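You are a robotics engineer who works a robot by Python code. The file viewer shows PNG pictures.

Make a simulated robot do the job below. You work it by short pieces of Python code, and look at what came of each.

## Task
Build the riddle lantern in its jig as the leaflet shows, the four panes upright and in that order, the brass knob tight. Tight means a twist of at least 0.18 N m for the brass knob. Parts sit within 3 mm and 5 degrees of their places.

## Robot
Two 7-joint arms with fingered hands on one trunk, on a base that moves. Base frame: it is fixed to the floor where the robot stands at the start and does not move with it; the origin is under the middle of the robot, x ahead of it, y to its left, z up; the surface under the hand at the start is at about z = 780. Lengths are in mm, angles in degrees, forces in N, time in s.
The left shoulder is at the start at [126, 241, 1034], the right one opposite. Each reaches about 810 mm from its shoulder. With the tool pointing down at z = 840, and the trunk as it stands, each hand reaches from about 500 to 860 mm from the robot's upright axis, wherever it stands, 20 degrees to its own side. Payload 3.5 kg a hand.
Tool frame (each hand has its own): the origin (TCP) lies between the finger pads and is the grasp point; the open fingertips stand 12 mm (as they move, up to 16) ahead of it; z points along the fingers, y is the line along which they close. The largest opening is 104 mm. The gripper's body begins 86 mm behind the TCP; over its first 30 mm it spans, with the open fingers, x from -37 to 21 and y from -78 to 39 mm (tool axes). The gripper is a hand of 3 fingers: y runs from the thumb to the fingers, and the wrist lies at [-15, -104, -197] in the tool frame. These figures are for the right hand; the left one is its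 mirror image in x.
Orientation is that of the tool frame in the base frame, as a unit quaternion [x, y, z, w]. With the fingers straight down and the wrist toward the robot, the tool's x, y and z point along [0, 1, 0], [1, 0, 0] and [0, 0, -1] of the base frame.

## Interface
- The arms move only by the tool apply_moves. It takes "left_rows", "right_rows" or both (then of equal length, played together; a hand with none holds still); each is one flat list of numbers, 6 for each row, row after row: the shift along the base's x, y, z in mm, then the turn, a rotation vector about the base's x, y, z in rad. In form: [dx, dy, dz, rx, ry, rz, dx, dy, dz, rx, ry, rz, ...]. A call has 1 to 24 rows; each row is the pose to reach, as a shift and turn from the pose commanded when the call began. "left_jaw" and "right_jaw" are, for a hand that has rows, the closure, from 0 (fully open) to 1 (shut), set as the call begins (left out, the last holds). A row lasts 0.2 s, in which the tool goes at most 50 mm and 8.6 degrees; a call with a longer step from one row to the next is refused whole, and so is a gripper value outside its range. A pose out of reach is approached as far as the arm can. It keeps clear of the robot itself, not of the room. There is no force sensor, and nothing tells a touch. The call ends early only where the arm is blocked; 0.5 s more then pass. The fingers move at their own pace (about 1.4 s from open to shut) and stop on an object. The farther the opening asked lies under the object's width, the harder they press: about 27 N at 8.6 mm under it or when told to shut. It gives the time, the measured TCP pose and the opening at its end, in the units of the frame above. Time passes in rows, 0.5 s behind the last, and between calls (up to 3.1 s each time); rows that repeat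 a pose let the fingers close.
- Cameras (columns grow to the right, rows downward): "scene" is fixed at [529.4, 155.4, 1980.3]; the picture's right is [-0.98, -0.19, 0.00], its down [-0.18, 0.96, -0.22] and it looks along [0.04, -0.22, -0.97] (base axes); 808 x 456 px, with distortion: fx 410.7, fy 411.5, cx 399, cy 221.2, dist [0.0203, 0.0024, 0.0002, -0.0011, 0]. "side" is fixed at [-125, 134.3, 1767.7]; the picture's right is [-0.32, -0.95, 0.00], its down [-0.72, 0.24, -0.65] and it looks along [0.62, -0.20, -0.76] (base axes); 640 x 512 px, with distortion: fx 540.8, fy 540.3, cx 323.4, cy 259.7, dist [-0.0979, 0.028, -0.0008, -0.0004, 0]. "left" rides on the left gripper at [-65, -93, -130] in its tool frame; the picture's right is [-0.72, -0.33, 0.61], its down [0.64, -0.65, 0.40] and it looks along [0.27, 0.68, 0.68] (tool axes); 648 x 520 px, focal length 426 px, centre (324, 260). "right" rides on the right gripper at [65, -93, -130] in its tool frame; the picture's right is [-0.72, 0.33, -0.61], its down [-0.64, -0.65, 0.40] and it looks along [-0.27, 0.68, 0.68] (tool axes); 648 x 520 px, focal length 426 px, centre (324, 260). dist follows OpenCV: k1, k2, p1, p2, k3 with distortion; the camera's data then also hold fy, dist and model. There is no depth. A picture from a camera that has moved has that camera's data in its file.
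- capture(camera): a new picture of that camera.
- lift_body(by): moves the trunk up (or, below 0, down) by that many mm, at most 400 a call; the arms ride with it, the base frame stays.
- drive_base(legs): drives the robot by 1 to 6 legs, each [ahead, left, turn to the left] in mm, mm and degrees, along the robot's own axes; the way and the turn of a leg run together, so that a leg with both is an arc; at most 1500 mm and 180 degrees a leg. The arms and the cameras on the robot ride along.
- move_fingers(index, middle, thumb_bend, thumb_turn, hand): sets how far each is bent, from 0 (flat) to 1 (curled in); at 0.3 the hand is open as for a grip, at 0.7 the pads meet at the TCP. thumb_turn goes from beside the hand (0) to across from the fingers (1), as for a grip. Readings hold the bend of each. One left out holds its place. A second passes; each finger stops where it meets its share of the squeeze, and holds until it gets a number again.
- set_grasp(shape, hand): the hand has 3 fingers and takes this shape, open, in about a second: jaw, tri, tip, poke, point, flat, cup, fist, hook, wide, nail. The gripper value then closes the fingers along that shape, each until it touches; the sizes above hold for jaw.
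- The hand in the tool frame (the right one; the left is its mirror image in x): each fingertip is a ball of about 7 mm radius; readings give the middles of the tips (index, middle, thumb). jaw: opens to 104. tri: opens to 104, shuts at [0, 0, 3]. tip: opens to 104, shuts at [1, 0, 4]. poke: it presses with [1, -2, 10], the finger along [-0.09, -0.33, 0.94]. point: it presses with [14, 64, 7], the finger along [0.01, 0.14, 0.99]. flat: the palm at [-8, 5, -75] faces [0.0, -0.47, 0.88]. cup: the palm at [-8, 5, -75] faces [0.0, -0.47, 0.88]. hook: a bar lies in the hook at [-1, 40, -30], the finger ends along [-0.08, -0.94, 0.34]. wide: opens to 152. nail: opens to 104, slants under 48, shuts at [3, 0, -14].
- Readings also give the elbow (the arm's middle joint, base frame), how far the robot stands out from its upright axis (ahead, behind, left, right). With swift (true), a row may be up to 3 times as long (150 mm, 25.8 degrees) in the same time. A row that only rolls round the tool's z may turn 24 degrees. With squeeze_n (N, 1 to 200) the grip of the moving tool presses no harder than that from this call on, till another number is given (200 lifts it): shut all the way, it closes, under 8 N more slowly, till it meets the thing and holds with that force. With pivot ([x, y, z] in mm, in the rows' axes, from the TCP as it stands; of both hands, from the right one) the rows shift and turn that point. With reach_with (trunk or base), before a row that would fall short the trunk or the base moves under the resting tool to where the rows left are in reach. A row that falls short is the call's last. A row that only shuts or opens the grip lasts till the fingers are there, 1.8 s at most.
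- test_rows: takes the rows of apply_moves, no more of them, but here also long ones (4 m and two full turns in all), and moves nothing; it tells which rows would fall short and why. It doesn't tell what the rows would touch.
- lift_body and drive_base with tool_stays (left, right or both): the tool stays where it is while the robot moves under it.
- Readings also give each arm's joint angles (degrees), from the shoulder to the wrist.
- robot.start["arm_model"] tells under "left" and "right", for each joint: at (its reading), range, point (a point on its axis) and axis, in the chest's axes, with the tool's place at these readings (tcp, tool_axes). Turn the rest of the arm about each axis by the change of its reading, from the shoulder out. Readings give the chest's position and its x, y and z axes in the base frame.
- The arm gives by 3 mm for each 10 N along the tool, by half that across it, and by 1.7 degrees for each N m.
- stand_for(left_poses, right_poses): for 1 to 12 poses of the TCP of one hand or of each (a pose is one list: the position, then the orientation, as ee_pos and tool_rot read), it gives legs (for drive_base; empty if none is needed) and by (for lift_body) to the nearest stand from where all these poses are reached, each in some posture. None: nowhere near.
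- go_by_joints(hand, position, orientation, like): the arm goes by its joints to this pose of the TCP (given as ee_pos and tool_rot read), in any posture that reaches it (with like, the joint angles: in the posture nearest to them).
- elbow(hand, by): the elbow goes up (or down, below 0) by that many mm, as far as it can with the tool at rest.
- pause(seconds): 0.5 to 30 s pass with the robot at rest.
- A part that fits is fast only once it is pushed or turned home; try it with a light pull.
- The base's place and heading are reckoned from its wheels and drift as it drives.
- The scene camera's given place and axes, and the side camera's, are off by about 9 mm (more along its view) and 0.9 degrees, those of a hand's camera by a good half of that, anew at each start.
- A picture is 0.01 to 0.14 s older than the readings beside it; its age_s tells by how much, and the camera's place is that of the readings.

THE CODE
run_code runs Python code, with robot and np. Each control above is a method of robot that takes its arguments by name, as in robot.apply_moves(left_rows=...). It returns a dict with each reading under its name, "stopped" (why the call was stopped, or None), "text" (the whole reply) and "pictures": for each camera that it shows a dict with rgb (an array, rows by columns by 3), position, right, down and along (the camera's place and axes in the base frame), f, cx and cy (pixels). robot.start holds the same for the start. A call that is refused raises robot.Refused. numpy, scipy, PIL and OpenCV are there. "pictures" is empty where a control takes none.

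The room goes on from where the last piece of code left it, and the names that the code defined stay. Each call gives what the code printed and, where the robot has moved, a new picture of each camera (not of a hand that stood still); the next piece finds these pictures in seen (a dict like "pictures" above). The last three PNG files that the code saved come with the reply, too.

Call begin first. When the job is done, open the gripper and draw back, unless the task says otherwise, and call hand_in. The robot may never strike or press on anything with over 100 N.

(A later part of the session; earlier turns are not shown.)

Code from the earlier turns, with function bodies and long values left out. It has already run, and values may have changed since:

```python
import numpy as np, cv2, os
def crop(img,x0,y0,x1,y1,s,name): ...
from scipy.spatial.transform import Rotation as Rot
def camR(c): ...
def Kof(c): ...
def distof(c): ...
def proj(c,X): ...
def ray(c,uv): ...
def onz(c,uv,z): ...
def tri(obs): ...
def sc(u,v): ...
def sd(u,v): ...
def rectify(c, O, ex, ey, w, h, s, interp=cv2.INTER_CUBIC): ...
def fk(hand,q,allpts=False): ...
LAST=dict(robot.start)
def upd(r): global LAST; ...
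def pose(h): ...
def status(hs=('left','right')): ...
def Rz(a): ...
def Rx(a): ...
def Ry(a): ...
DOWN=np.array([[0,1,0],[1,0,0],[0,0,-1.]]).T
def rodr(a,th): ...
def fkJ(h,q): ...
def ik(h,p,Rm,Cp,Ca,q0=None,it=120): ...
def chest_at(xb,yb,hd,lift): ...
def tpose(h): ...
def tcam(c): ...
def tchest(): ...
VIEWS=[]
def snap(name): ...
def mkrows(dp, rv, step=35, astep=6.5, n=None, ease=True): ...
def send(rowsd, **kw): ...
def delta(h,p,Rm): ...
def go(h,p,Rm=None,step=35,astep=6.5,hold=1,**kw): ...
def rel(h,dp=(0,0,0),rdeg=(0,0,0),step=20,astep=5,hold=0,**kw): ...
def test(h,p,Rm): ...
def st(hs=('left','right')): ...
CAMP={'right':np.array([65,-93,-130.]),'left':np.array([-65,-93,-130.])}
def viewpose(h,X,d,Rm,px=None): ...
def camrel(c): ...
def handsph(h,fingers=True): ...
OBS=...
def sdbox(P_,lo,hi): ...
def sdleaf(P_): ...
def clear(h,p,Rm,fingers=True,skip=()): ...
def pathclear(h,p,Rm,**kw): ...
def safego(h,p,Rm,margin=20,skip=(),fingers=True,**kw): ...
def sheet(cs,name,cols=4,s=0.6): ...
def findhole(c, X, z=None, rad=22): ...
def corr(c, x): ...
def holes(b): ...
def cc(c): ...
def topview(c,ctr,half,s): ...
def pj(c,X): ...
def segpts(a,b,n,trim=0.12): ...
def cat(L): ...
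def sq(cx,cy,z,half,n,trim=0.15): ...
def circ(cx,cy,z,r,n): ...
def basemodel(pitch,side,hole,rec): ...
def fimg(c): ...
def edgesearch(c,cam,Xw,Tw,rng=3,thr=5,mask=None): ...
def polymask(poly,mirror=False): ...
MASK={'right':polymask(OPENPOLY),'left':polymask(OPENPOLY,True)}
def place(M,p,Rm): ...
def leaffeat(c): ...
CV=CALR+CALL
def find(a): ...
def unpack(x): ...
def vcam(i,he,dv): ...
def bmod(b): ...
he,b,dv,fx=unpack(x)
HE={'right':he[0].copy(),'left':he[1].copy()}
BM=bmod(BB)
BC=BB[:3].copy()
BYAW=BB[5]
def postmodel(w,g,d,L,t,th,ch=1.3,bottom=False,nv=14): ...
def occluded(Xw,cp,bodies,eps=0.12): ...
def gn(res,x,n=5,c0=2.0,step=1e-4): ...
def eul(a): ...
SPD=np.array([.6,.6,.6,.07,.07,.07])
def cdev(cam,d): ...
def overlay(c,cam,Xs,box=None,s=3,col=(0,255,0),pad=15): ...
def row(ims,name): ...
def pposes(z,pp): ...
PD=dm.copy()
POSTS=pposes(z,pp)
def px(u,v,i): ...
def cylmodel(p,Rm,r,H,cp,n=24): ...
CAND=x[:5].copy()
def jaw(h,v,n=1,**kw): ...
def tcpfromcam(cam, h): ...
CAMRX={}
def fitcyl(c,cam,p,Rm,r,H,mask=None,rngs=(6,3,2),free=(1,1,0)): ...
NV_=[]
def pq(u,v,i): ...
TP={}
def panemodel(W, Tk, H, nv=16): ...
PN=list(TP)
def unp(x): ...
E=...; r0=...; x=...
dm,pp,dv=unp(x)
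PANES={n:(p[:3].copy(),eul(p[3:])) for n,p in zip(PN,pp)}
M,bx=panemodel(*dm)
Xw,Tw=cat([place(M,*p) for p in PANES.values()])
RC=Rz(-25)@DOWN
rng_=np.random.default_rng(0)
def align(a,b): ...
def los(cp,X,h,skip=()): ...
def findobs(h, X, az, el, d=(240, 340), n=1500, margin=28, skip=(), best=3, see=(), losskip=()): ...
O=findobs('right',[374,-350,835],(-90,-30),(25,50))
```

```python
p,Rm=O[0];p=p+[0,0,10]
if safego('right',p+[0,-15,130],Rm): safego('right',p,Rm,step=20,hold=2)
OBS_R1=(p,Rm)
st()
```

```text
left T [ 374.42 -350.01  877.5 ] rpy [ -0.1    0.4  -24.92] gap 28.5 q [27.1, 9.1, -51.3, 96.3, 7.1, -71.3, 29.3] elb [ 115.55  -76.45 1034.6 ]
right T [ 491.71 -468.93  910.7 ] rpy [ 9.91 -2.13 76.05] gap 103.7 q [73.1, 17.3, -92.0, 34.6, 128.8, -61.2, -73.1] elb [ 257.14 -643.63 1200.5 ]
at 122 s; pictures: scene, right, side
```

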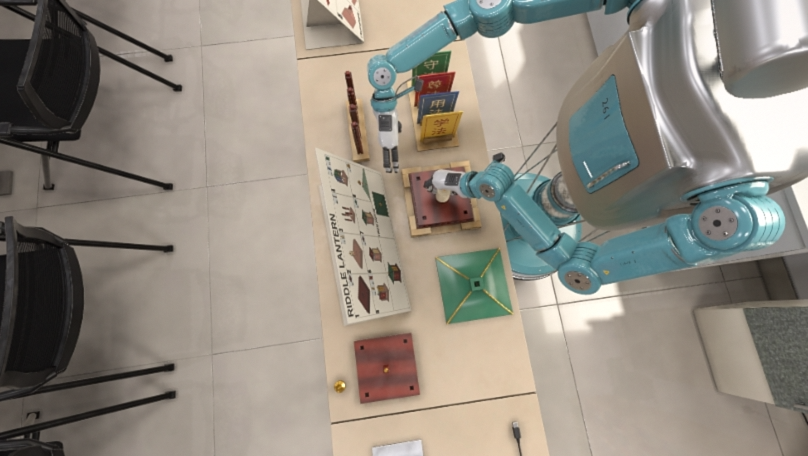

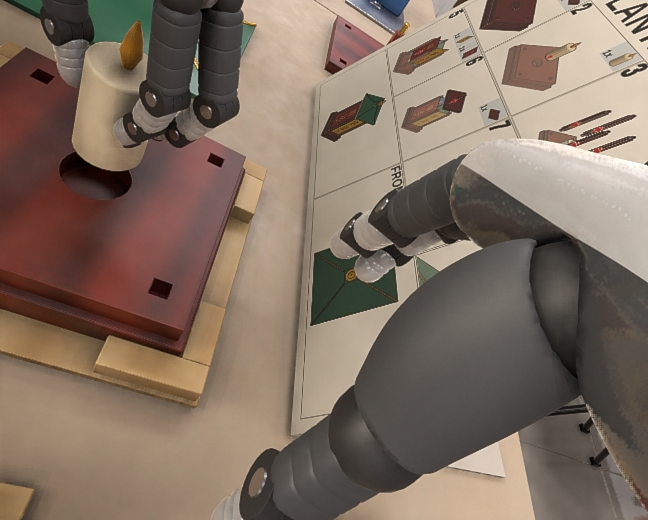

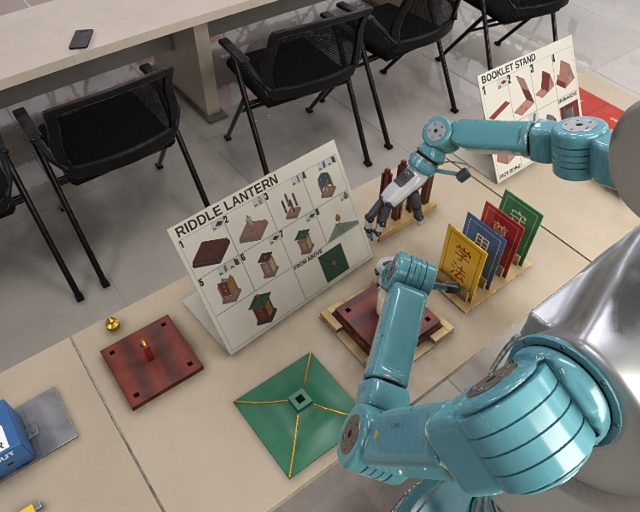

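```python
CLOSEDL=[(0,170),(170,138),(208,158),(290,208),(335,258),(354,305),(345,312),(320,290),(295,290),(275,312),(298,360),(362,364),(390,385),(388,414),(332,446),(260,458),(222,438),(107,376),(0,510)]
MASKC={'left':polymask(CLOSEDL),'right':polymask(CLOSEDL,True)}
STATIC={'base':BM};SBODIES=[]
def localize(c,mask=None,bodies=(),verbose=True,rngs=(4,2,1.5)):
    h=c['name'];cam0=corr(c,HE[h]);Xw,Tw=cat(list(STATIC.values()));d=np.zeros(6)
    if mask is None: mask=MASK[h]
    for rng in rngs:
        cam=cdev(cam0,d);q,n,ok=edgesearch(c,cam,Xw,Tw,rng=rng,mask=mask);ok&=~occluded(Xw,cam['position'],list(SBODIES)+list(bodies))
        ok&=((Xw-cam['position'])@cam['along']>30)
        d,sd_,r0=gn(lambda d:np.r_[((pj(cdev(cam0,d),Xw[ok])-q[ok])*n[ok]).sum(1)/0.4,1.5*d/SPD],d,3,c0=1.5)
    c['fit']=cdev(cam0,d);c['locpts']=Xw[ok]
    if verbose:print(' loc',h,'n',ok.sum(),'inl',(np.abs(r0[:-6])<1.5).sum(),'dev',c['fit']['position']-cam0['position'],d[3:])
    return c['fit']
def fitobj(views,modelf,p,Rm,masks,rngs=(5,3,2,1.5),bodies=(),prior=(10,10,10,10,10,10),own=None):
    # modelf(p,Rm,campos)->(X,T); own: boxes of the object itself
    x=np.zeros(6);po=lambda x:(p+x[:3],Rot.from_rotvec(np.radians(x[3:])).as_matrix()@Rm)
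    for rng in rngs:
        E=[]
        for c,m in zip(views,masks):
            cam=cc(c);Xw,Tw=modelf(*po(x),cam['position']);q,n,ok=edgesearch(c,cam,Xw,Tw,rng=rng,mask=m)
            ok&=~occluded(Xw,cam['position'],list(bodies)+([(own,*po(x))] if own is not None else []));E.append((q,n,ok))
        def res(x): return np.concatenate([((pj(cc(c),modelf(*po(x),cc(c)['position'])[0])-q)*n).sum(1)[ok]/0.4 for c,(q,n,ok) in zip(views,E)]+[x/np.array(prior)])
        x,sd_,r0=gn(res,x,3,c0=max(1.5,rng))
    fitobj.E=E;fitobj.sd=sd_;print(' fit n',[e[2].sum() for e in E],'inl',(np.abs(r0[:-6])<1.5).sum(),'sd',sd_)
    return po(x)
def tilt(Rm): return np.degrees(align(np.array([0,0,1.]),Rm[:,2]).T[[1,2],[2,0]])
cl=snap('left');cr=snap('right');localize(cl,MASKC['left']);localize(cr)
cf=lambda p,Rm,cp:cylmodel(p,Rm,CAND[3],CAND[4],cp)
pt,Rt=tcpfromcam(cc(cl),'left');print(pt)
pc,Rc=fitobj([cl,cr],cf,pt+Rt@[0,-1,38],np.eye(3),[MASKC['left'],None],rngs=(8,6,4,3,2,1.5),prior=(10,10,10,10,10,.1))
print(pc,pc-BC,Rc[:,2])
row([overlay(c,cc(c),[cf(pc,Rc,cc(c)['position'])[0],BM[0][-24:]],s=4) for c in (cl,cr)],'a.png')
```

```text
loc left n 92 inl 80 dev [-0.2   0.81  0.2 ] [-0.    0.   -0.02]
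 loc right n 117 inl 104 dev [-0.46 -0.18  1.04] [-0.01  0.14  0.09]
[ 374.01 -348.23  878.19]
 fit n [np.int64(25), np.int64(37)] inl 60 sd [0.07 0.08 0.07 0.14 0.14 0.1 ]
[ 375.01 -343.17  839.08] [ 1.27  7.43 18.1 ] [0.03 0.01 1.  ]
at 122 s; pictures: a.png
```

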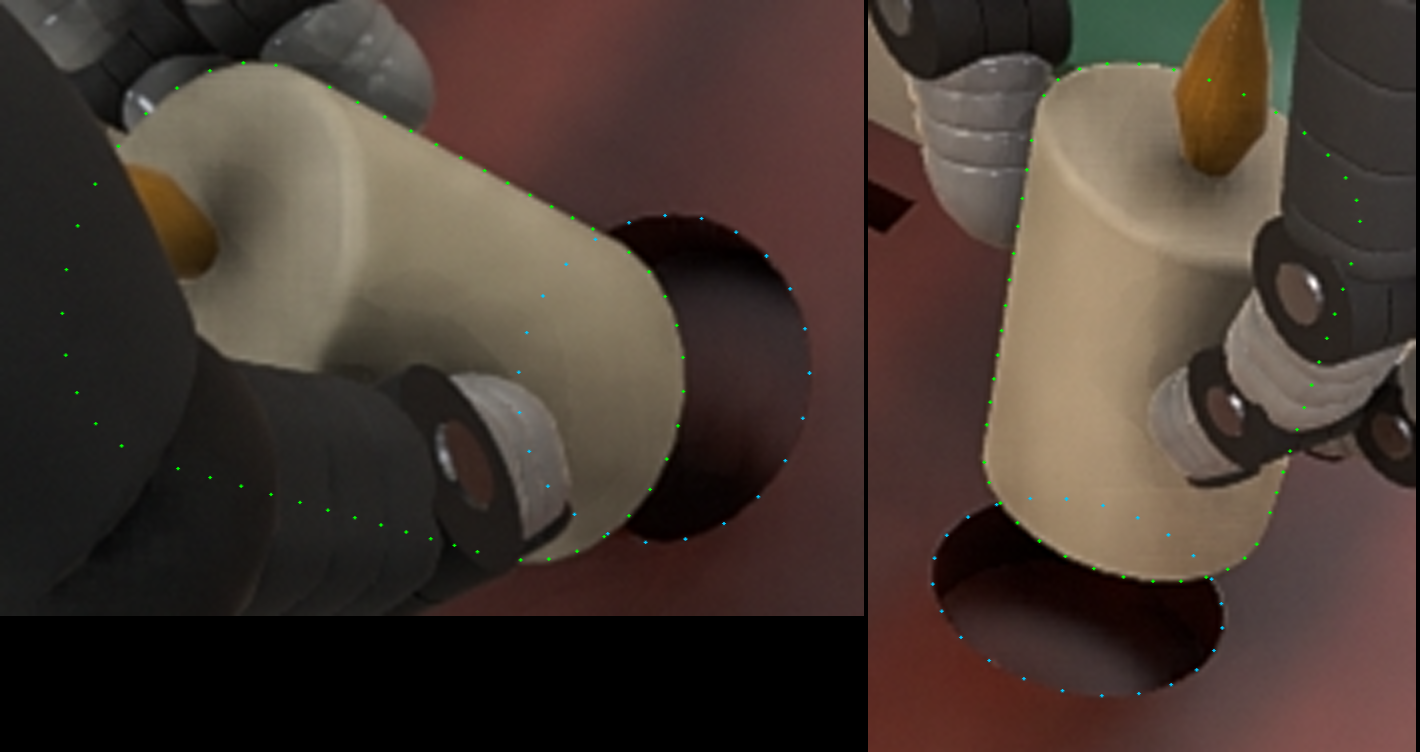

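```python
def moveobj(h,pt,p,Rm,p2,R2,step=6,astep=2,hold=2,**kw):
    dR=R2@Rm.T;dp=np.array(p2)+dR@(pt-p)-pt
    return rel(h,dp,np.degrees(Rot.from_matrix(dR).as_rotvec()),step=step,astep=astep,hold=hold,**kw)
def upright(Rm): return align(Rm[:,2],np.array([0,0,1.]))@Rm
def meas_candle():
    global pc,Rc,pt,Rt,cl,cr
    cl=snap('left');cr=snap('right');localize(cl,MASKC['left']);localize(cr)
    pt,Rt=tcpfromcam(cc(cl),'left')
    pc,Rc=fitobj([cl,cr],cf,pt+Rt@INH[0],Rt@INH[1],[MASKC['left'],None],rngs=(3,2,1.5),prior=(10,10,10,10,10,.1))
    print('candle',pc-BC,'axis deg',np.degrees(Rc[:2,2]),'in hand',Rt.T@(pc-pt))
INH=(Rt.T@(pc-pt),Rt.T@Rc);print(INH[0])
moveobj('left',pt,pc,Rc,BC+[0,0,4],upright(Rc));meas_candle()
row([overlay(c,cc(c),[cf(pc,Rc,cc(c)['position'])[0],BM[0][-24:]],s=3) for c in (cl,cr)],'a.png')
```

```text
[ 5.1  -0.94 39.11]
 loc left n 91 inl 81 dev [0.74 2.18 1.32] [-0.02  0.01 -0.02]
 loc right n 109 inl 84 dev [-0.48 -0.31  0.85] [-0.03  0.14  0.04]
 fit n [np.int64(25), np.int64(38)] inl 60 sd [0.07 0.07 0.08 0.13 0.13 0.1 ]
candle [ 0.66 -0.49  4.9 ] axis deg [-0.26  0.29] in hand [ 5.1  -1.01 39.06]
at 123 s; pictures: scene, left, side, a.png
```

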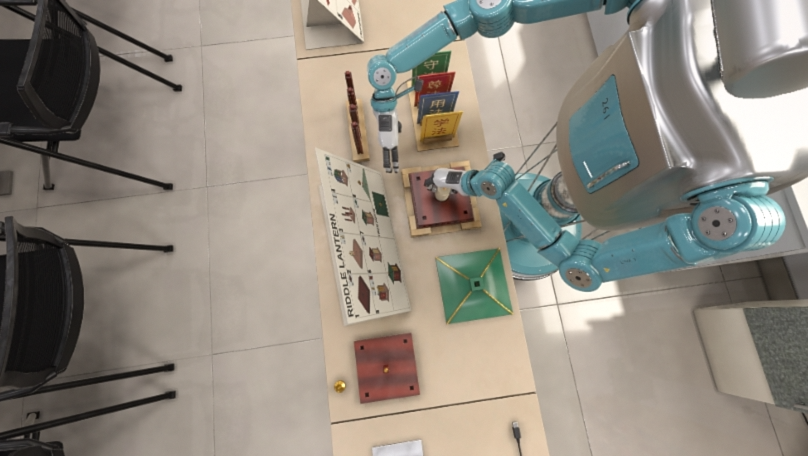

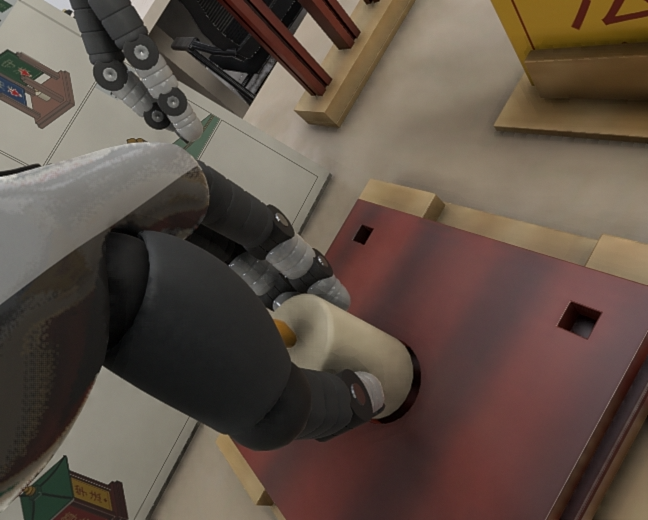

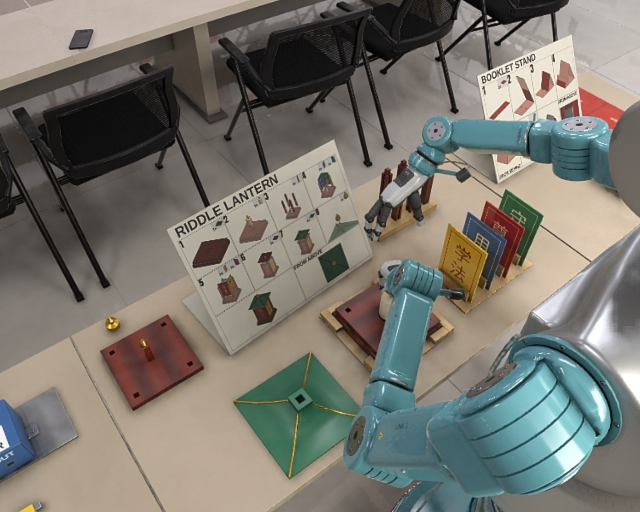

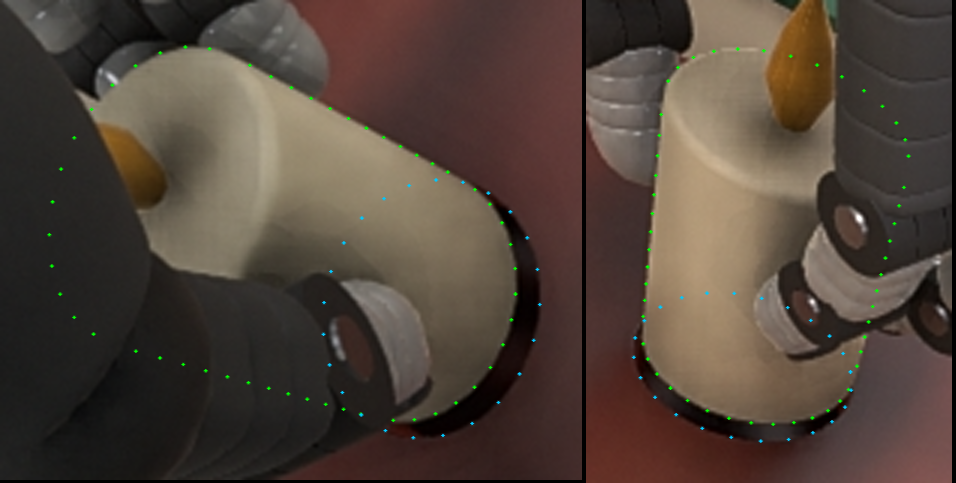

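```python
moveobj('left',pt,pc,Rc,BC+[0,0,2],upright(Rc),step=2);meas_candle()
if np.linalg.norm((pc-BC)[:2])>0.4:
    moveobj('left',pt,pc,Rc,BC+[0,0,1.5],Rc,step=2);meas_candle()
moveobj('left',pt,pc,Rc,BC+[0,0,-3],Rc,step=1.5);meas_candle()
row([overlay(c,cc(c),[cf(pc,Rc,cc(c)['position'])[0],BM[0][-24:]],s=3) for c in (cl,cr)],'a.png')
```

```text
loc left n 87 inl 72 dev [-0.1   1.78 -0.26] [-0.01  0.23 -0.09]
 loc right n 103 inl 75 dev [-0.92 -0.18  0.74] [-0.03  0.04  0.16]
 fit n [np.int64(25), np.int64(37)] inl 59 sd [0.07 0.07 0.08 0.13 0.13 0.1 ]
candle [-1.04  0.41  1.19] axis deg [ 0.04 -0.2 ] in hand [ 5.04 -1.04 38.8 ]
 loc left n 90 inl 80 dev [-1.33  1.17 -0.01] [-0.    0.02 -0.01]
 loc right n 110 inl 80 dev [-0.49 -0.31  1.05] [-0.02  0.13  0.08]
 fit n [np.int64(25), np.int64(37)] inl 60 sd [0.07 0.07 0.08 0.13 0.13 0.1 ]
candle [ 0.29 -0.24  1.68] axis deg [ 0.08 -0.21] in hand [ 5.11 -0.93 39.15]
 loc left n 87 inl 74 dev [0.32 0.62 0.3 ] [ 0.02  0.1  -0.01]
 loc right n 94 inl 75 dev [-0.38 -0.28  1.2 ] [-0.01  0.18  0.04]
 fit n [np.int64(24), np.int64(37)] inl 48 sd [0.08 0.08 0.1  0.14 0.15 0.1 ]
candle [-0.13  0.21 -1.68] axis deg [-0.   -0.04] in hand [ 5.05 -0.78 38.06]
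at 126 s; pictures: scene, left, side, a.png
```

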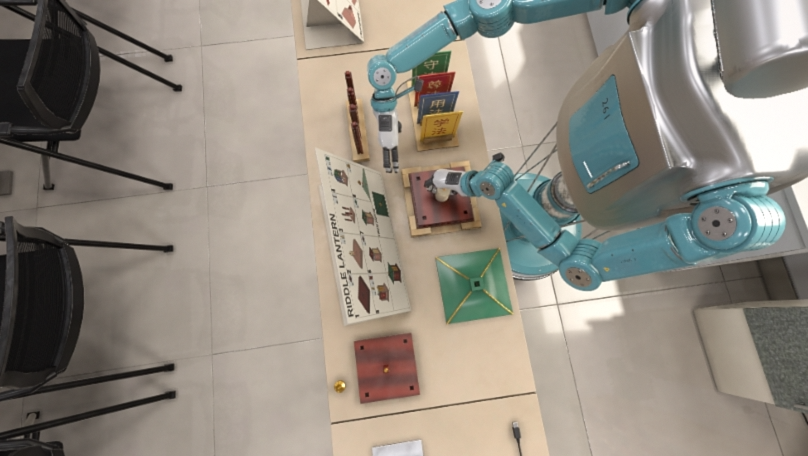

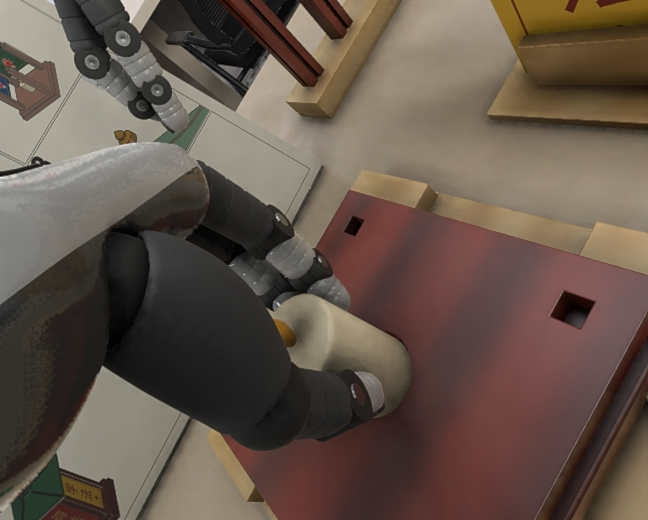

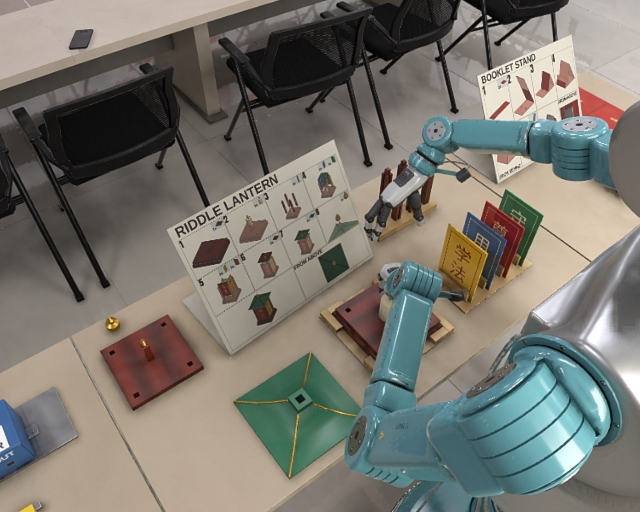

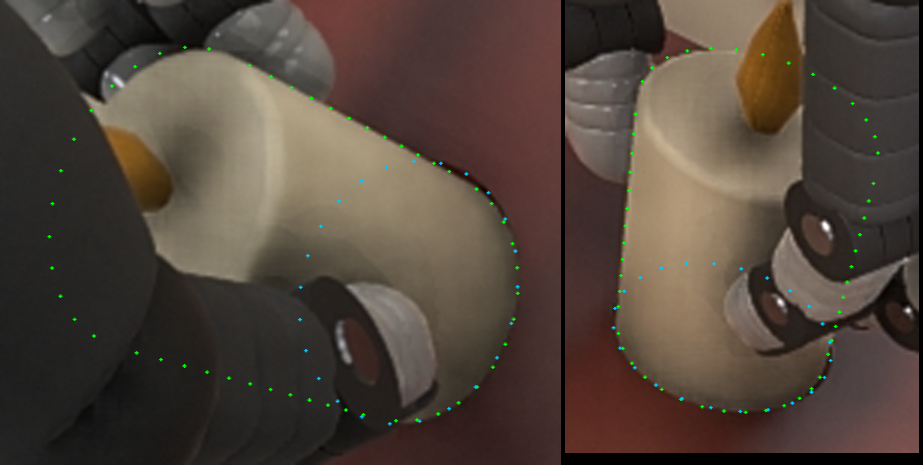

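```python
BASEBODY=(np.array([((-79,-79,-20),(79,79,-0.3))]),BC,Rz(BYAW));SBODIES=[]
def meas_candle():
    global pc,Rc,pt,Rt,cl,cr
    cl=snap('left');cr=snap('right');localize(cl,MASKC['left'],verbose=False);localize(cr,verbose=False)
    pt,Rt=tcpfromcam(cc(cl),'left')
    pc,Rc=fitobj([cl,cr],cf,pt+Rt@INH[0],Rt@INH[1],[MASKC['left'],None],rngs=(4,2,1.5),prior=(10,10,10,10,10,.1),bodies=[BASEBODY])
    print('candle',pc-BC,'axis deg',np.degrees(Rc[:2,2]),'in hand',Rt.T@(pc-pt),'tcp',pt)
for dz in [-6,-3,-2,-2]:
    rel('left',(0,0,dz),step=1.5,hold=2);meas_candle()
row([overlay(c,cc(c),[cf(pc,Rc,cc(c)['position'])[0],BM[0][-24:]],s=3) for c in (cl,cr)],'a.png')
```

```text
fit n [np.int64(12), np.int64(20)] inl 28 sd [0.17 0.14 0.12 0.21 0.25 0.1 ]
candle [-0.29  0.4  -9.39] axis deg [0.2  0.06] in hand [ 4.78 -1.07 38.92] tcp [ 371.65 -355.6   850.4 ]
 fit n [np.int64(12), np.int64(20)] inl 29 sd [0.17 0.14 0.11 0.21 0.25 0.1 ]
candle [ -0.56  -0.18 -12.62] axis deg [0.42 1.11] in hand [ 4.01 -1.07 39.13] tcp [ 371.73 -355.45  847.41]
 fit n [np.int64(11), np.int64(18)] inl 27 sd [0.19 0.17 0.12 0.24 0.28 0.1 ]
candle [ -0.42   0.25 -13.6 ] axis deg [0.15 0.4 ] in hand [ 4.49 -1.07 39.02] tcp [ 371.68 -355.47  846.3 ]
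 fit n [np.int64(11), np.int64(17)] inl 28 sd [0.2  0.17 0.12 0.24 0.28 0.1 ]
candle [ -0.24   0.15 -13.71] axis deg [0.26 0.11] in hand [ 4.69 -1.16 38.64] tcp [ 371.84 -355.78  845.81]
at 130 s; pictures: scene, left, side, a.png
```

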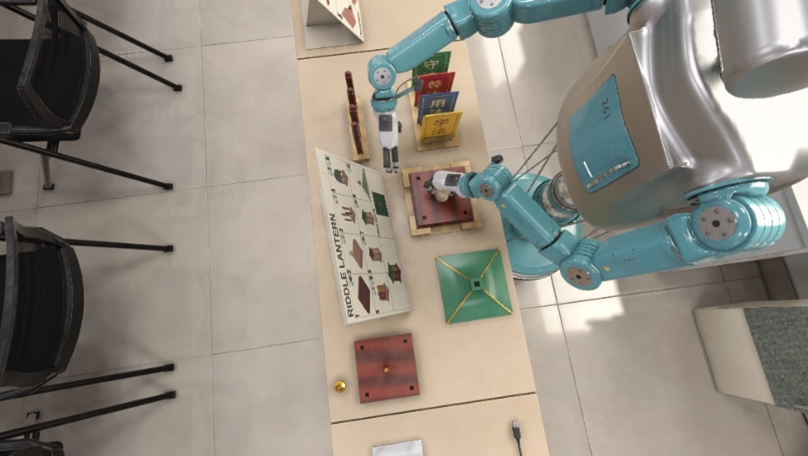

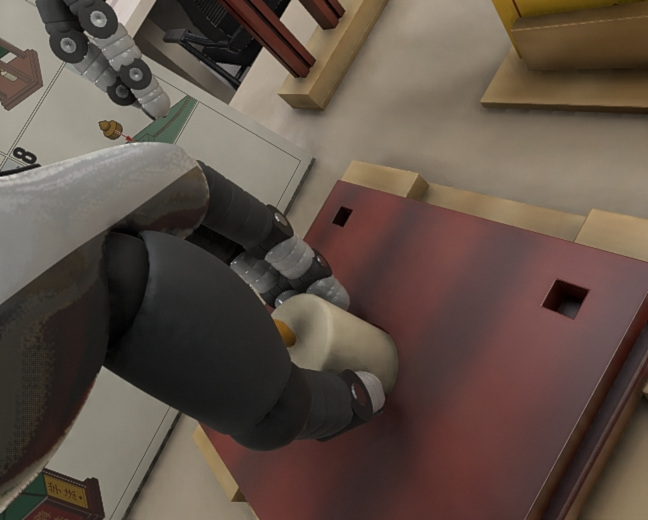

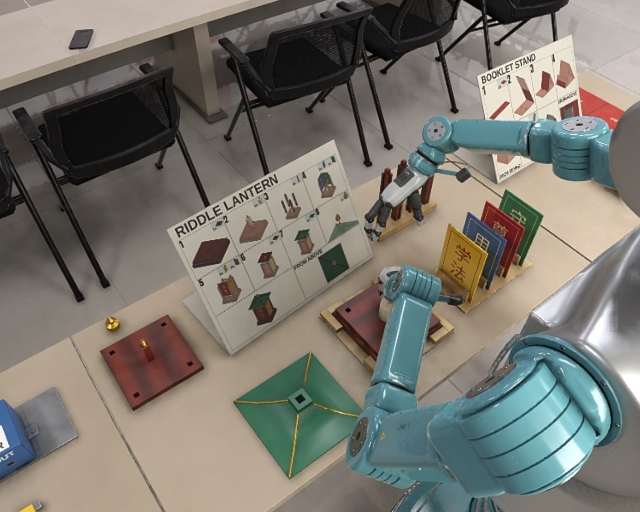

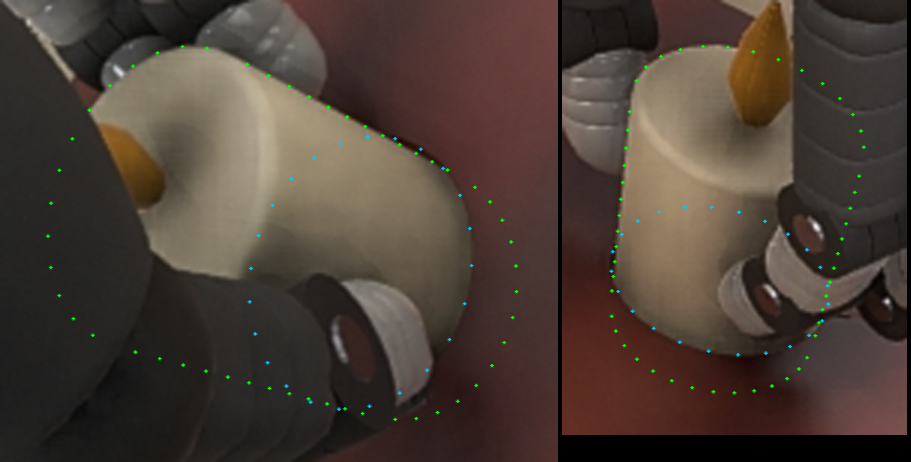

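```python
for i,c in enumerate(CV): c['fit']=vcam(i,he,unpack_dv[i]) if 'unpack_dv' in globals() else localize(c,verbose=False)
def depthscore(ctr,M,zs,views,ins):
    out=[]
    for z in zs:
        s=0;k=0
        for c in views:
            cam=cc(c);Xw,Tw=place(M,ctr+[0,0,-z],Rz(BYAW));t=(BC[2]-Xw[:,2])/(cam['position'][2]-Xw[:,2]);Y=Xw+(cam['position']-Xw)*t[:,None]-ctr
            v=ins(Y)
            if not v.any():continue
            q,n,ok=edgesearch(c,cam,Xw[v],Tw[v],rng=1,thr=2,mask=MASK[c['name']]);e=np.abs(((q-pj(cam,Xw[v]))*n).sum(1));s+=(ok*(e<0.5)).sum();k+=v.sum()
        out.append(s/max(k,1))
    return np.array(out)
zs=np.arange(9,19,0.5);print(np.c_[zs,depthscore(BC,circ(0,0,0,19.45,48),zs,CV,lambda Y:np.hypot(Y[:,0],Y[:,1])<16.5)].T)
rel('left',(0,0,-2.5),step=1.5,hold=2);meas_candle()
```

```text
[[ 9.    9.5  10.   10.5  11.   11.5  12.   12.5  13.   13.5  14.   14.5  15.   15.5  16.   16.5  17.   17.5  18.   18.5 ]
 [ 0.09  0.1   0.05  0.04  0.02  0.01  0.02  0.12  0.35  0.63  0.76  0.78  0.43  0.21  0.11  0.11  0.1   0.11  0.09  0.11]]
 fit n [np.int64(10), np.int64(19)] inl 25 sd [0.21 0.17 0.14 0.25 0.3  0.1 ]
candle [  0.54  -0.37 -13.65] axis deg [-0.05  0.12] in hand [ 4.86 -1.06 37.93] tcp [ 372.32 -356.39  845.16]
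at 131 s; pictures: scene, side
```

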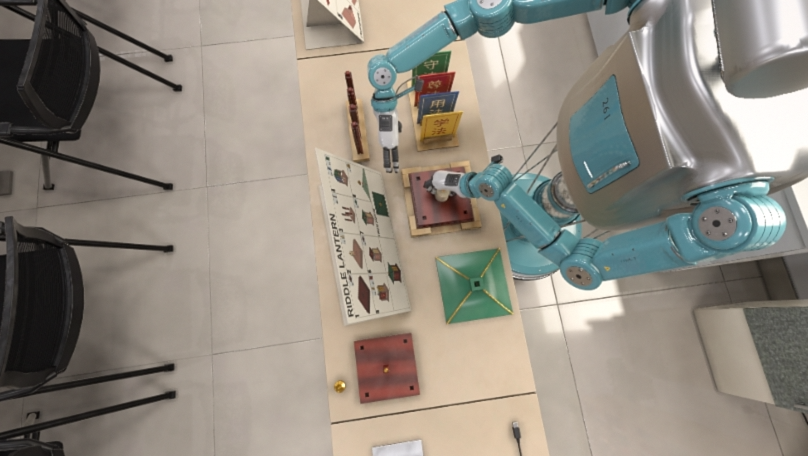

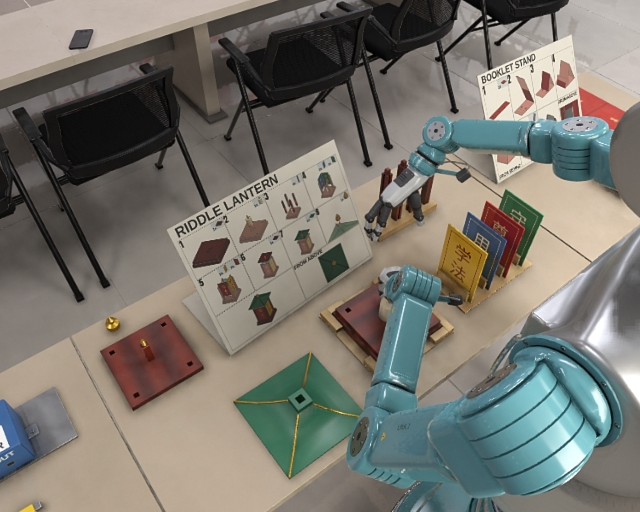

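```python
rel('left',(0,0,4),step=2)
jaw('left',0.25,n=2)
rel('left',(0,0,70),step=15)
jaw('left',0.0)
safego('left',[340,-200,1000],Rz(-30)@DOWN)
cl=snap('left');cr=snap('right');localize(cl);localize(cr)
pc,Rc=fitobj([cl,cr],cf,BC-[0,0,14],np.eye(3),[MASK['left'],MASK['right']],rngs=(3,2,1.5),prior=(10,10,10,10,10,.1),bodies=[BASEBODY]);print(pc-BC,np.degrees(Rc[:2,2]))
CANDBODY=(np.array([((-19,-19,0),(19,19,56)),((-5,-5,56),(5,5,83))]),BC-[0,0,14],np.eye(3));SBODIES=[CANDBODY]
OBS['candle']=(tuple(BC-[19,19,0]),tuple(BC+[19,19,70]))
st()
```

```text
left gap 79.4 tips [[-5.7, 45.2, 4.0], [11.9, 45.8, 4.1], [0.3, -47.9, 3.0]] bend [0.4, 0.4, 0.39, 0.99]
left gap 100.7 tips [[-6.2, 58.0, 2.5], [10.6, 58.8, 4.5], [0.5, -59.7, 1.9]] bend [0.3, 0.3, 0.32, 0.97]
 loc left n 142 inl 138 dev [ 0.44  0.06 -0.21] [-0.04 -0.04 -0.12]
 loc right n 125 inl 108 dev [-0.09  0.48  0.84] [-0.01  0.03  0.17]
 fit n [np.int64(32), np.int64(30)] inl 62 sd [0.23 0.39 0.09 0.54 0.32 0.1 ]
[  0.17   0.58 -13.63] [ 0.03 -0.31]
left T [ 338.86 -200.45 1001.6 ] rpy [  0.18  -0.14 -30.21] gap 100.6 q [25.6, 34.7, -32.9, 129.6, 33.8, -86.1, 21.0] elb [  92.25   55.26 1071.7 ]
right T [ 492.22 -468.99  910.7 ] rpy [ 9.91 -2.13 76.05] gap 103.7 q [73.2, 17.6, -92.1, 35.1, 128.8, -61.1, -72.8] elb [ 257.83 -646.29 1199.2 ]
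at 137 s; pictures: scene, left, side
```

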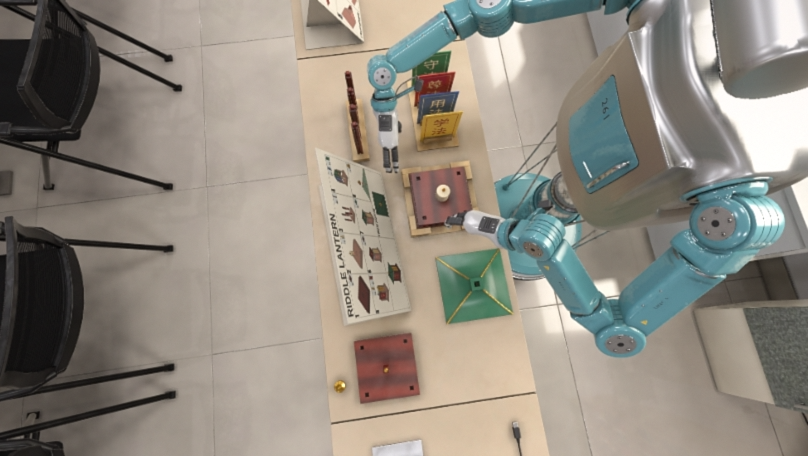

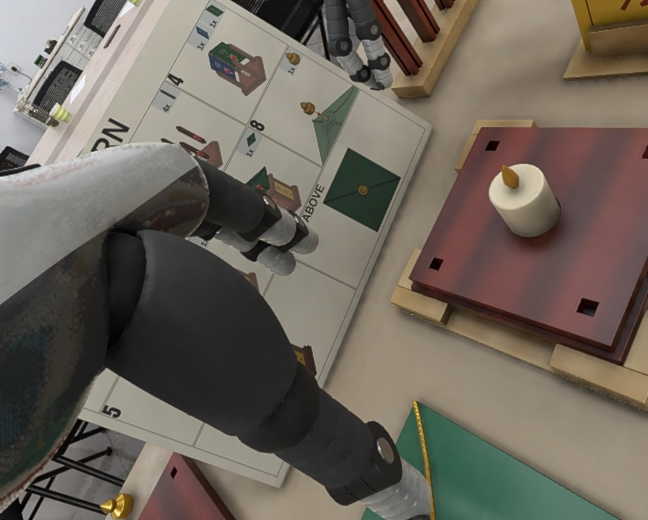

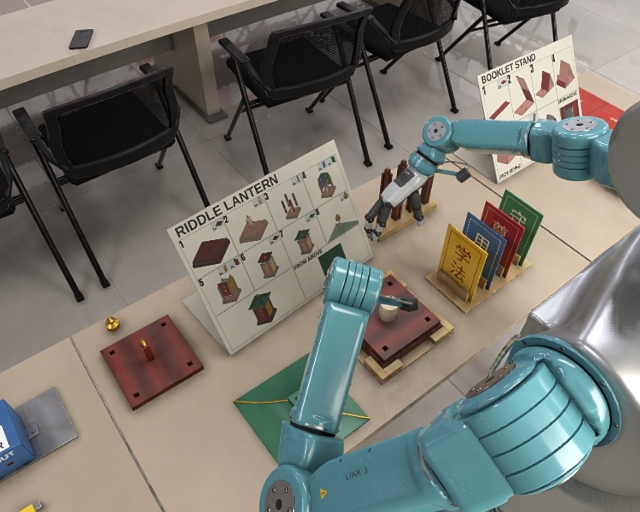

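```python
p,Rm=tpose('right');go('right',p+[0,-15,140],Rm,step=25)
safego('right',[520,-530,1080],Rz(0.7)@DOWN)
for v in [0.45,0.6,0.7,0.75,0.8,1.0,0.6]:
    print(v,end=' ');jaw('right',v);upd(robot.pause(seconds=0.6));print('     later',LAST['right_finger_gap'],LAST['right_fingertips'])
```

```text
0.45 right gap 45.2 tips [[5.7, 28.5, 4.3], [-10.8, 31.9, 2.2], [1.1, -24.5, 2.0]] bend [0.54, 0.51, 0.56, 1.0]
     later 57.1 [[6.4, 34.9, 3.7], [-10.9, 36.3, 3.8], [-0.3, -36.7, 3.0]]
0.6 right gap 40.9 tips [[6.1, 26.8, 4.4], [-11.3, 27.4, 3.7], [-0.5, -28.4, 2.9]] bend [0.54, 0.54, 0.55, 1.0]
     later 40.6 [[5.5, 28.0, 3.3], [-11.3, 27.4, 3.7], [0.2, -29.9, 3.7]]
0.7 right gap 28.7 tips [[5.5, 19.1, 3.5], [-11.2, 21.4, 2.7], [0.0, -16.8, 0.7]] bend [0.62, 0.59, 0.6, 1.0]
     later 30.1 [[5.7, 22.2, 3.2], [-10.8, 22.8, 3.8], [0.0, -23.8, 3.2]]
0.75 right gap 25.5 tips [[4.9, 16.6, 3.4], [-11.6, 19.3, 4.5], [1.0, -17.8, 1.6]] bend [0.63, 0.61, 0.61, 1.0]
     later 27.7 [[5.7, 20.1, 4.1], [-10.8, 20.1, 3.7], [-0.9, -20.8, 2.3]]
0.8 right gap 19.8 tips [[5.9, 16.9, 4.1], [-10.5, 17.1, 4.1], [-0.1, -17.6, 3.4]] bend [0.62, 0.63, 0.63, 1.0]
     later 19.6 [[6.3, 17.7, 4.5], [-10.5, 17.1, 4.1], [-0.3, -17.6, 2.4]]
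1.0 right gap 0.0 tips [[5.4, 5.2, 4.4], [-10.8, 4.0, 2.6], [0.1, -4.9, 2.5]] bend [0.7, 0.71, 0.7, 1.0]
     later 0.0 [[5.8, 3.3, 3.8], [-8.8, 1.2, 2.6], [-0.5, -3.5, 0.9]]
0.6 right gap 41.1 tips [[6.0, 28.1, 3.8], [-11.1, 27.9, 4.6], [0.7, -28.0, 2.9]] bend [0.54, 0.54, 0.55, 1.0]
     later 41.1 [[6.0, 28.1, 3.8], [-11.1, 27.9, 4.6], [0.7, -28.0, 2.9]]
at 155 s; pictures: scene, right, side
```

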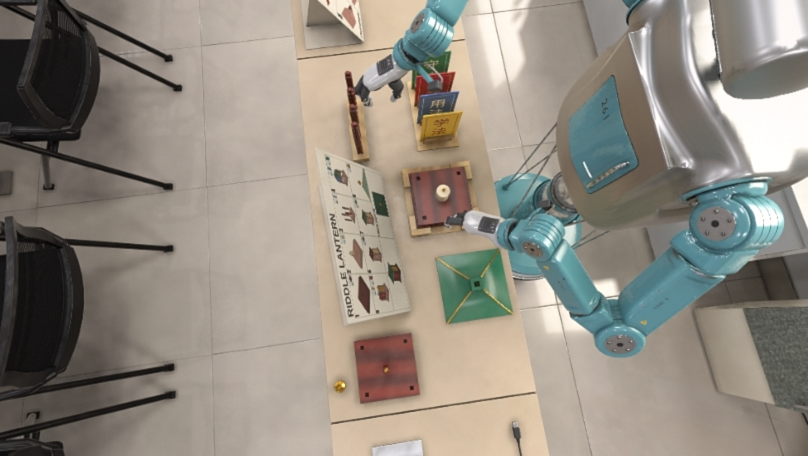

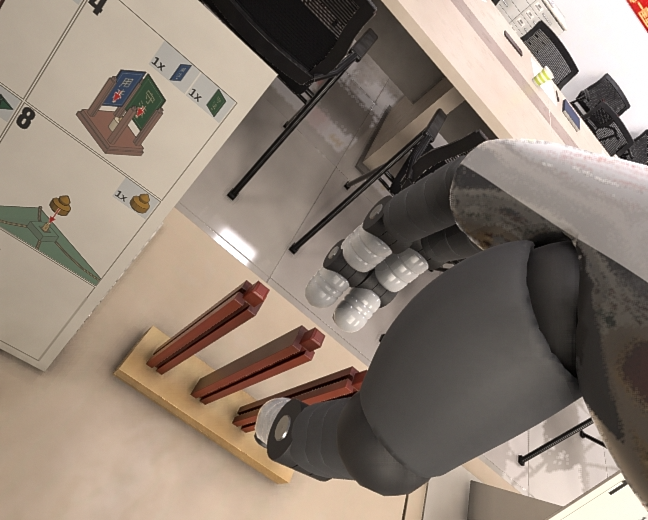

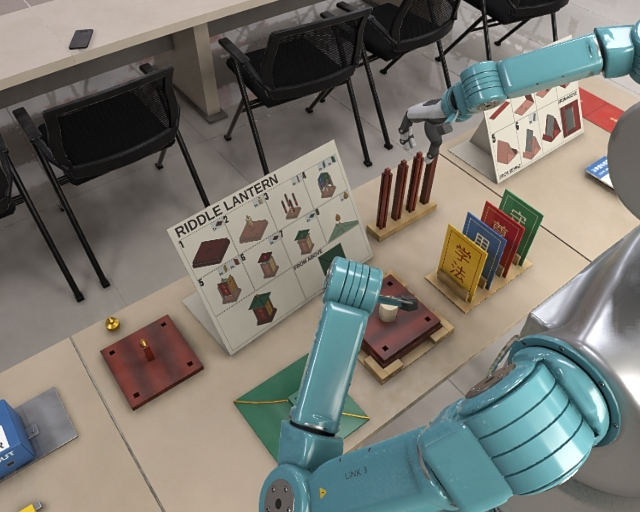

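```python
PM,PBX=postmodel(*PD);PMB,_=postmodel(*PD,bottom=True)
HALFR=[(648,150),(480,132),(452,158),(380,192),(335,235),(300,290),(325,338),(365,335),(355,395),(270,392),(250,425),(265,462),(320,485),(400,500),(440,475),(570,410),(600,440),(648,520)]
MASKH={'right':polymask(HALFR),'left':polymask(HALFR,True)}
def locposts(c,idx,mask):
    # localise a view on the posts that stand in the rack
    h=c['name'];cam0=corr(c,HE[h]);Xw,Tw=cat([place(PM,*POSTS[i]) for i in idx]);d=np.zeros(6)
    for rng in (6,4,2,1.5):
        cam=cdev(cam0,d);q,n,ok=edgesearch(c,cam,Xw,Tw,rng=rng,mask=mask);ok&=~occluded(Xw,cam['position'],[(PBX,*POSTS[i]) for i in idx])
        d,sd_,r0=gn(lambda d:np.r_[((pj(cdev(cam0,d),Xw[ok])-q[ok])*n[ok]).sum(1)/0.4,1.5*d/SPD],d,3,c0=max(1.5,rng))
    c['fit']=cdev(cam0,d);c['locpts']=Xw[ok];print(' locposts n',ok.sum(),'inl',(np.abs(r0[:-6])<1.5).sum(),'dev',c['fit']['position']-cam0['position'],d[3:]);return c['fit']
RP=Rz(0.75)@DOWN;GOFF=np.array([-2.5,-0.3,0]);ZG=945
def approach_post(i,rest):
    tgt=np.r_[POSTS[i][0][:2],ZG]-RP@GOFF
    print(test('right',tgt,RP)[:200])
    go('right',tgt+[0,0,110],RP,step=25);go('right',tgt+[0,0,70],RP,step=20,hold=2)
    c=snap('right');locposts(c,rest,MASKH['right']);pt,Rt=tcpfromcam(cc(c),'right');print('above',pt-tgt)
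    moveobj('right',pt,pt,Rt,tgt,RP,step=12)
    for k in range(2):
        c=snap('right');locposts(c,rest,MASKH['right']);pt,Rt=tcpfromcam(cc(c),'right');e=pt-tgt;print('at',e,np.degrees(Rot.from_matrix(Rt@RP.T).as_rotvec()))
        if np.linalg.norm(e[:2])<0.6 or k: break
        moveobj('right',pt,pt,Rt,tgt,RP)
    tips=np.array(LAST['right_fingertips'])@Rt.T+pt
    row([overlay(c,cc(c),[c['locpts'],tips],box=(100,200,480,520),s=2.5)],'a.png')
approach_post(0,[0,1,2,3]);st(['right'])
```

```text
every row is in reach
right fingertips at the last pose, as now bent (base frame): [[756.0, -289.0, 941.0], [762.0, -305.0, 941.0], [705.0, -314.0, 942.0]]
 locposts n 290 inl 272 dev [-0.88 -1.43  0.11] [ 0.01 -0.04 -0.09]
above [-2.52 -1.98 70.01]
 locposts n 205 inl 194 dev [-1.74 -0.33 -0.1 ] [-0.02 -0.09 -0.03]
at [0.79 0.55 0.63] [0.22 0.   0.16]
 locposts n 216 inl 201 dev [-0.88  0.38  0.25] [-0.11  0.02 -0.05]
at [-0.36 -0.26  0.66] [ 0.18 -0.07  0.16]
right T [ 598.16 -523.22  946.2 ] rpy [0.25 0.04 1.1 ] gap 41.1 q [89.5, 19.0, -120.2, 55.8, 70.6, -34.9, 57.7] elb [ 271.49 -657.75 1267.8 ]
at 160 s; pictures: scene, right, side, a.png
```

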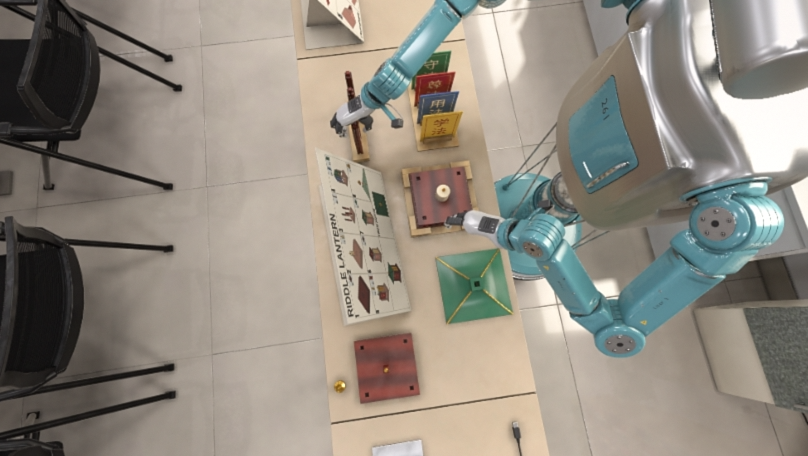

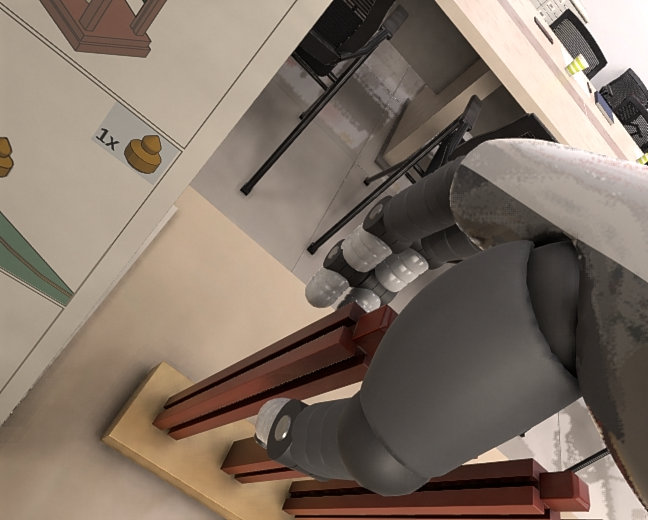

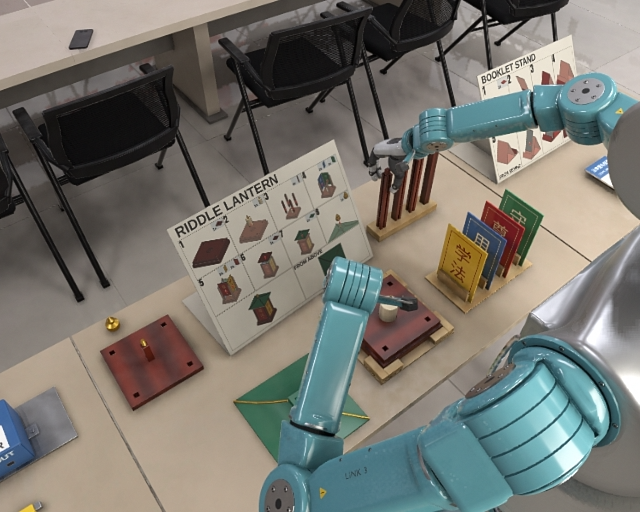

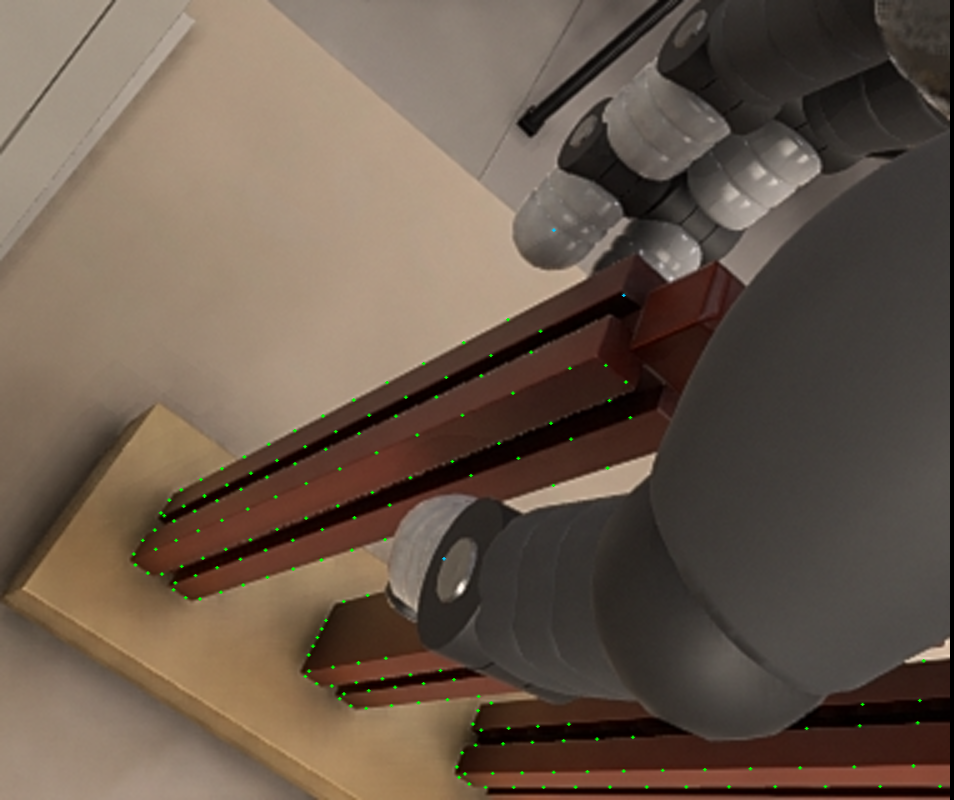

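```python
jaw('right',1.0,n=6,squeeze_n=6)
c=snap('right')
jaw('right',1.0,n=4,squeeze_n=16)
c2=snap('right')
row([overlay(k,cc(VIEWS[c['id']-1]),[place(PM,*POSTS[0])[0]],box=(120,220,460,480),s=2.2) for k in (c,c2)],'a.png')
```

```text
right gap 12.9 tips [[5.9, 11.3, 3.5], [-11.3, 10.2, 4.1], [-0.3, -18.3, 2.4]] bend [0.67, 0.67, 0.63, 1.0]
right gap 11.2 tips [[6.0, 9.5, 3.9], [-12.3, 11.3, 4.5], [-0.5, -17.4, 2.6]] bend [0.68, 0.67, 0.63, 1.0]
at 164 s; pictures: scene, right, side, a.png
```

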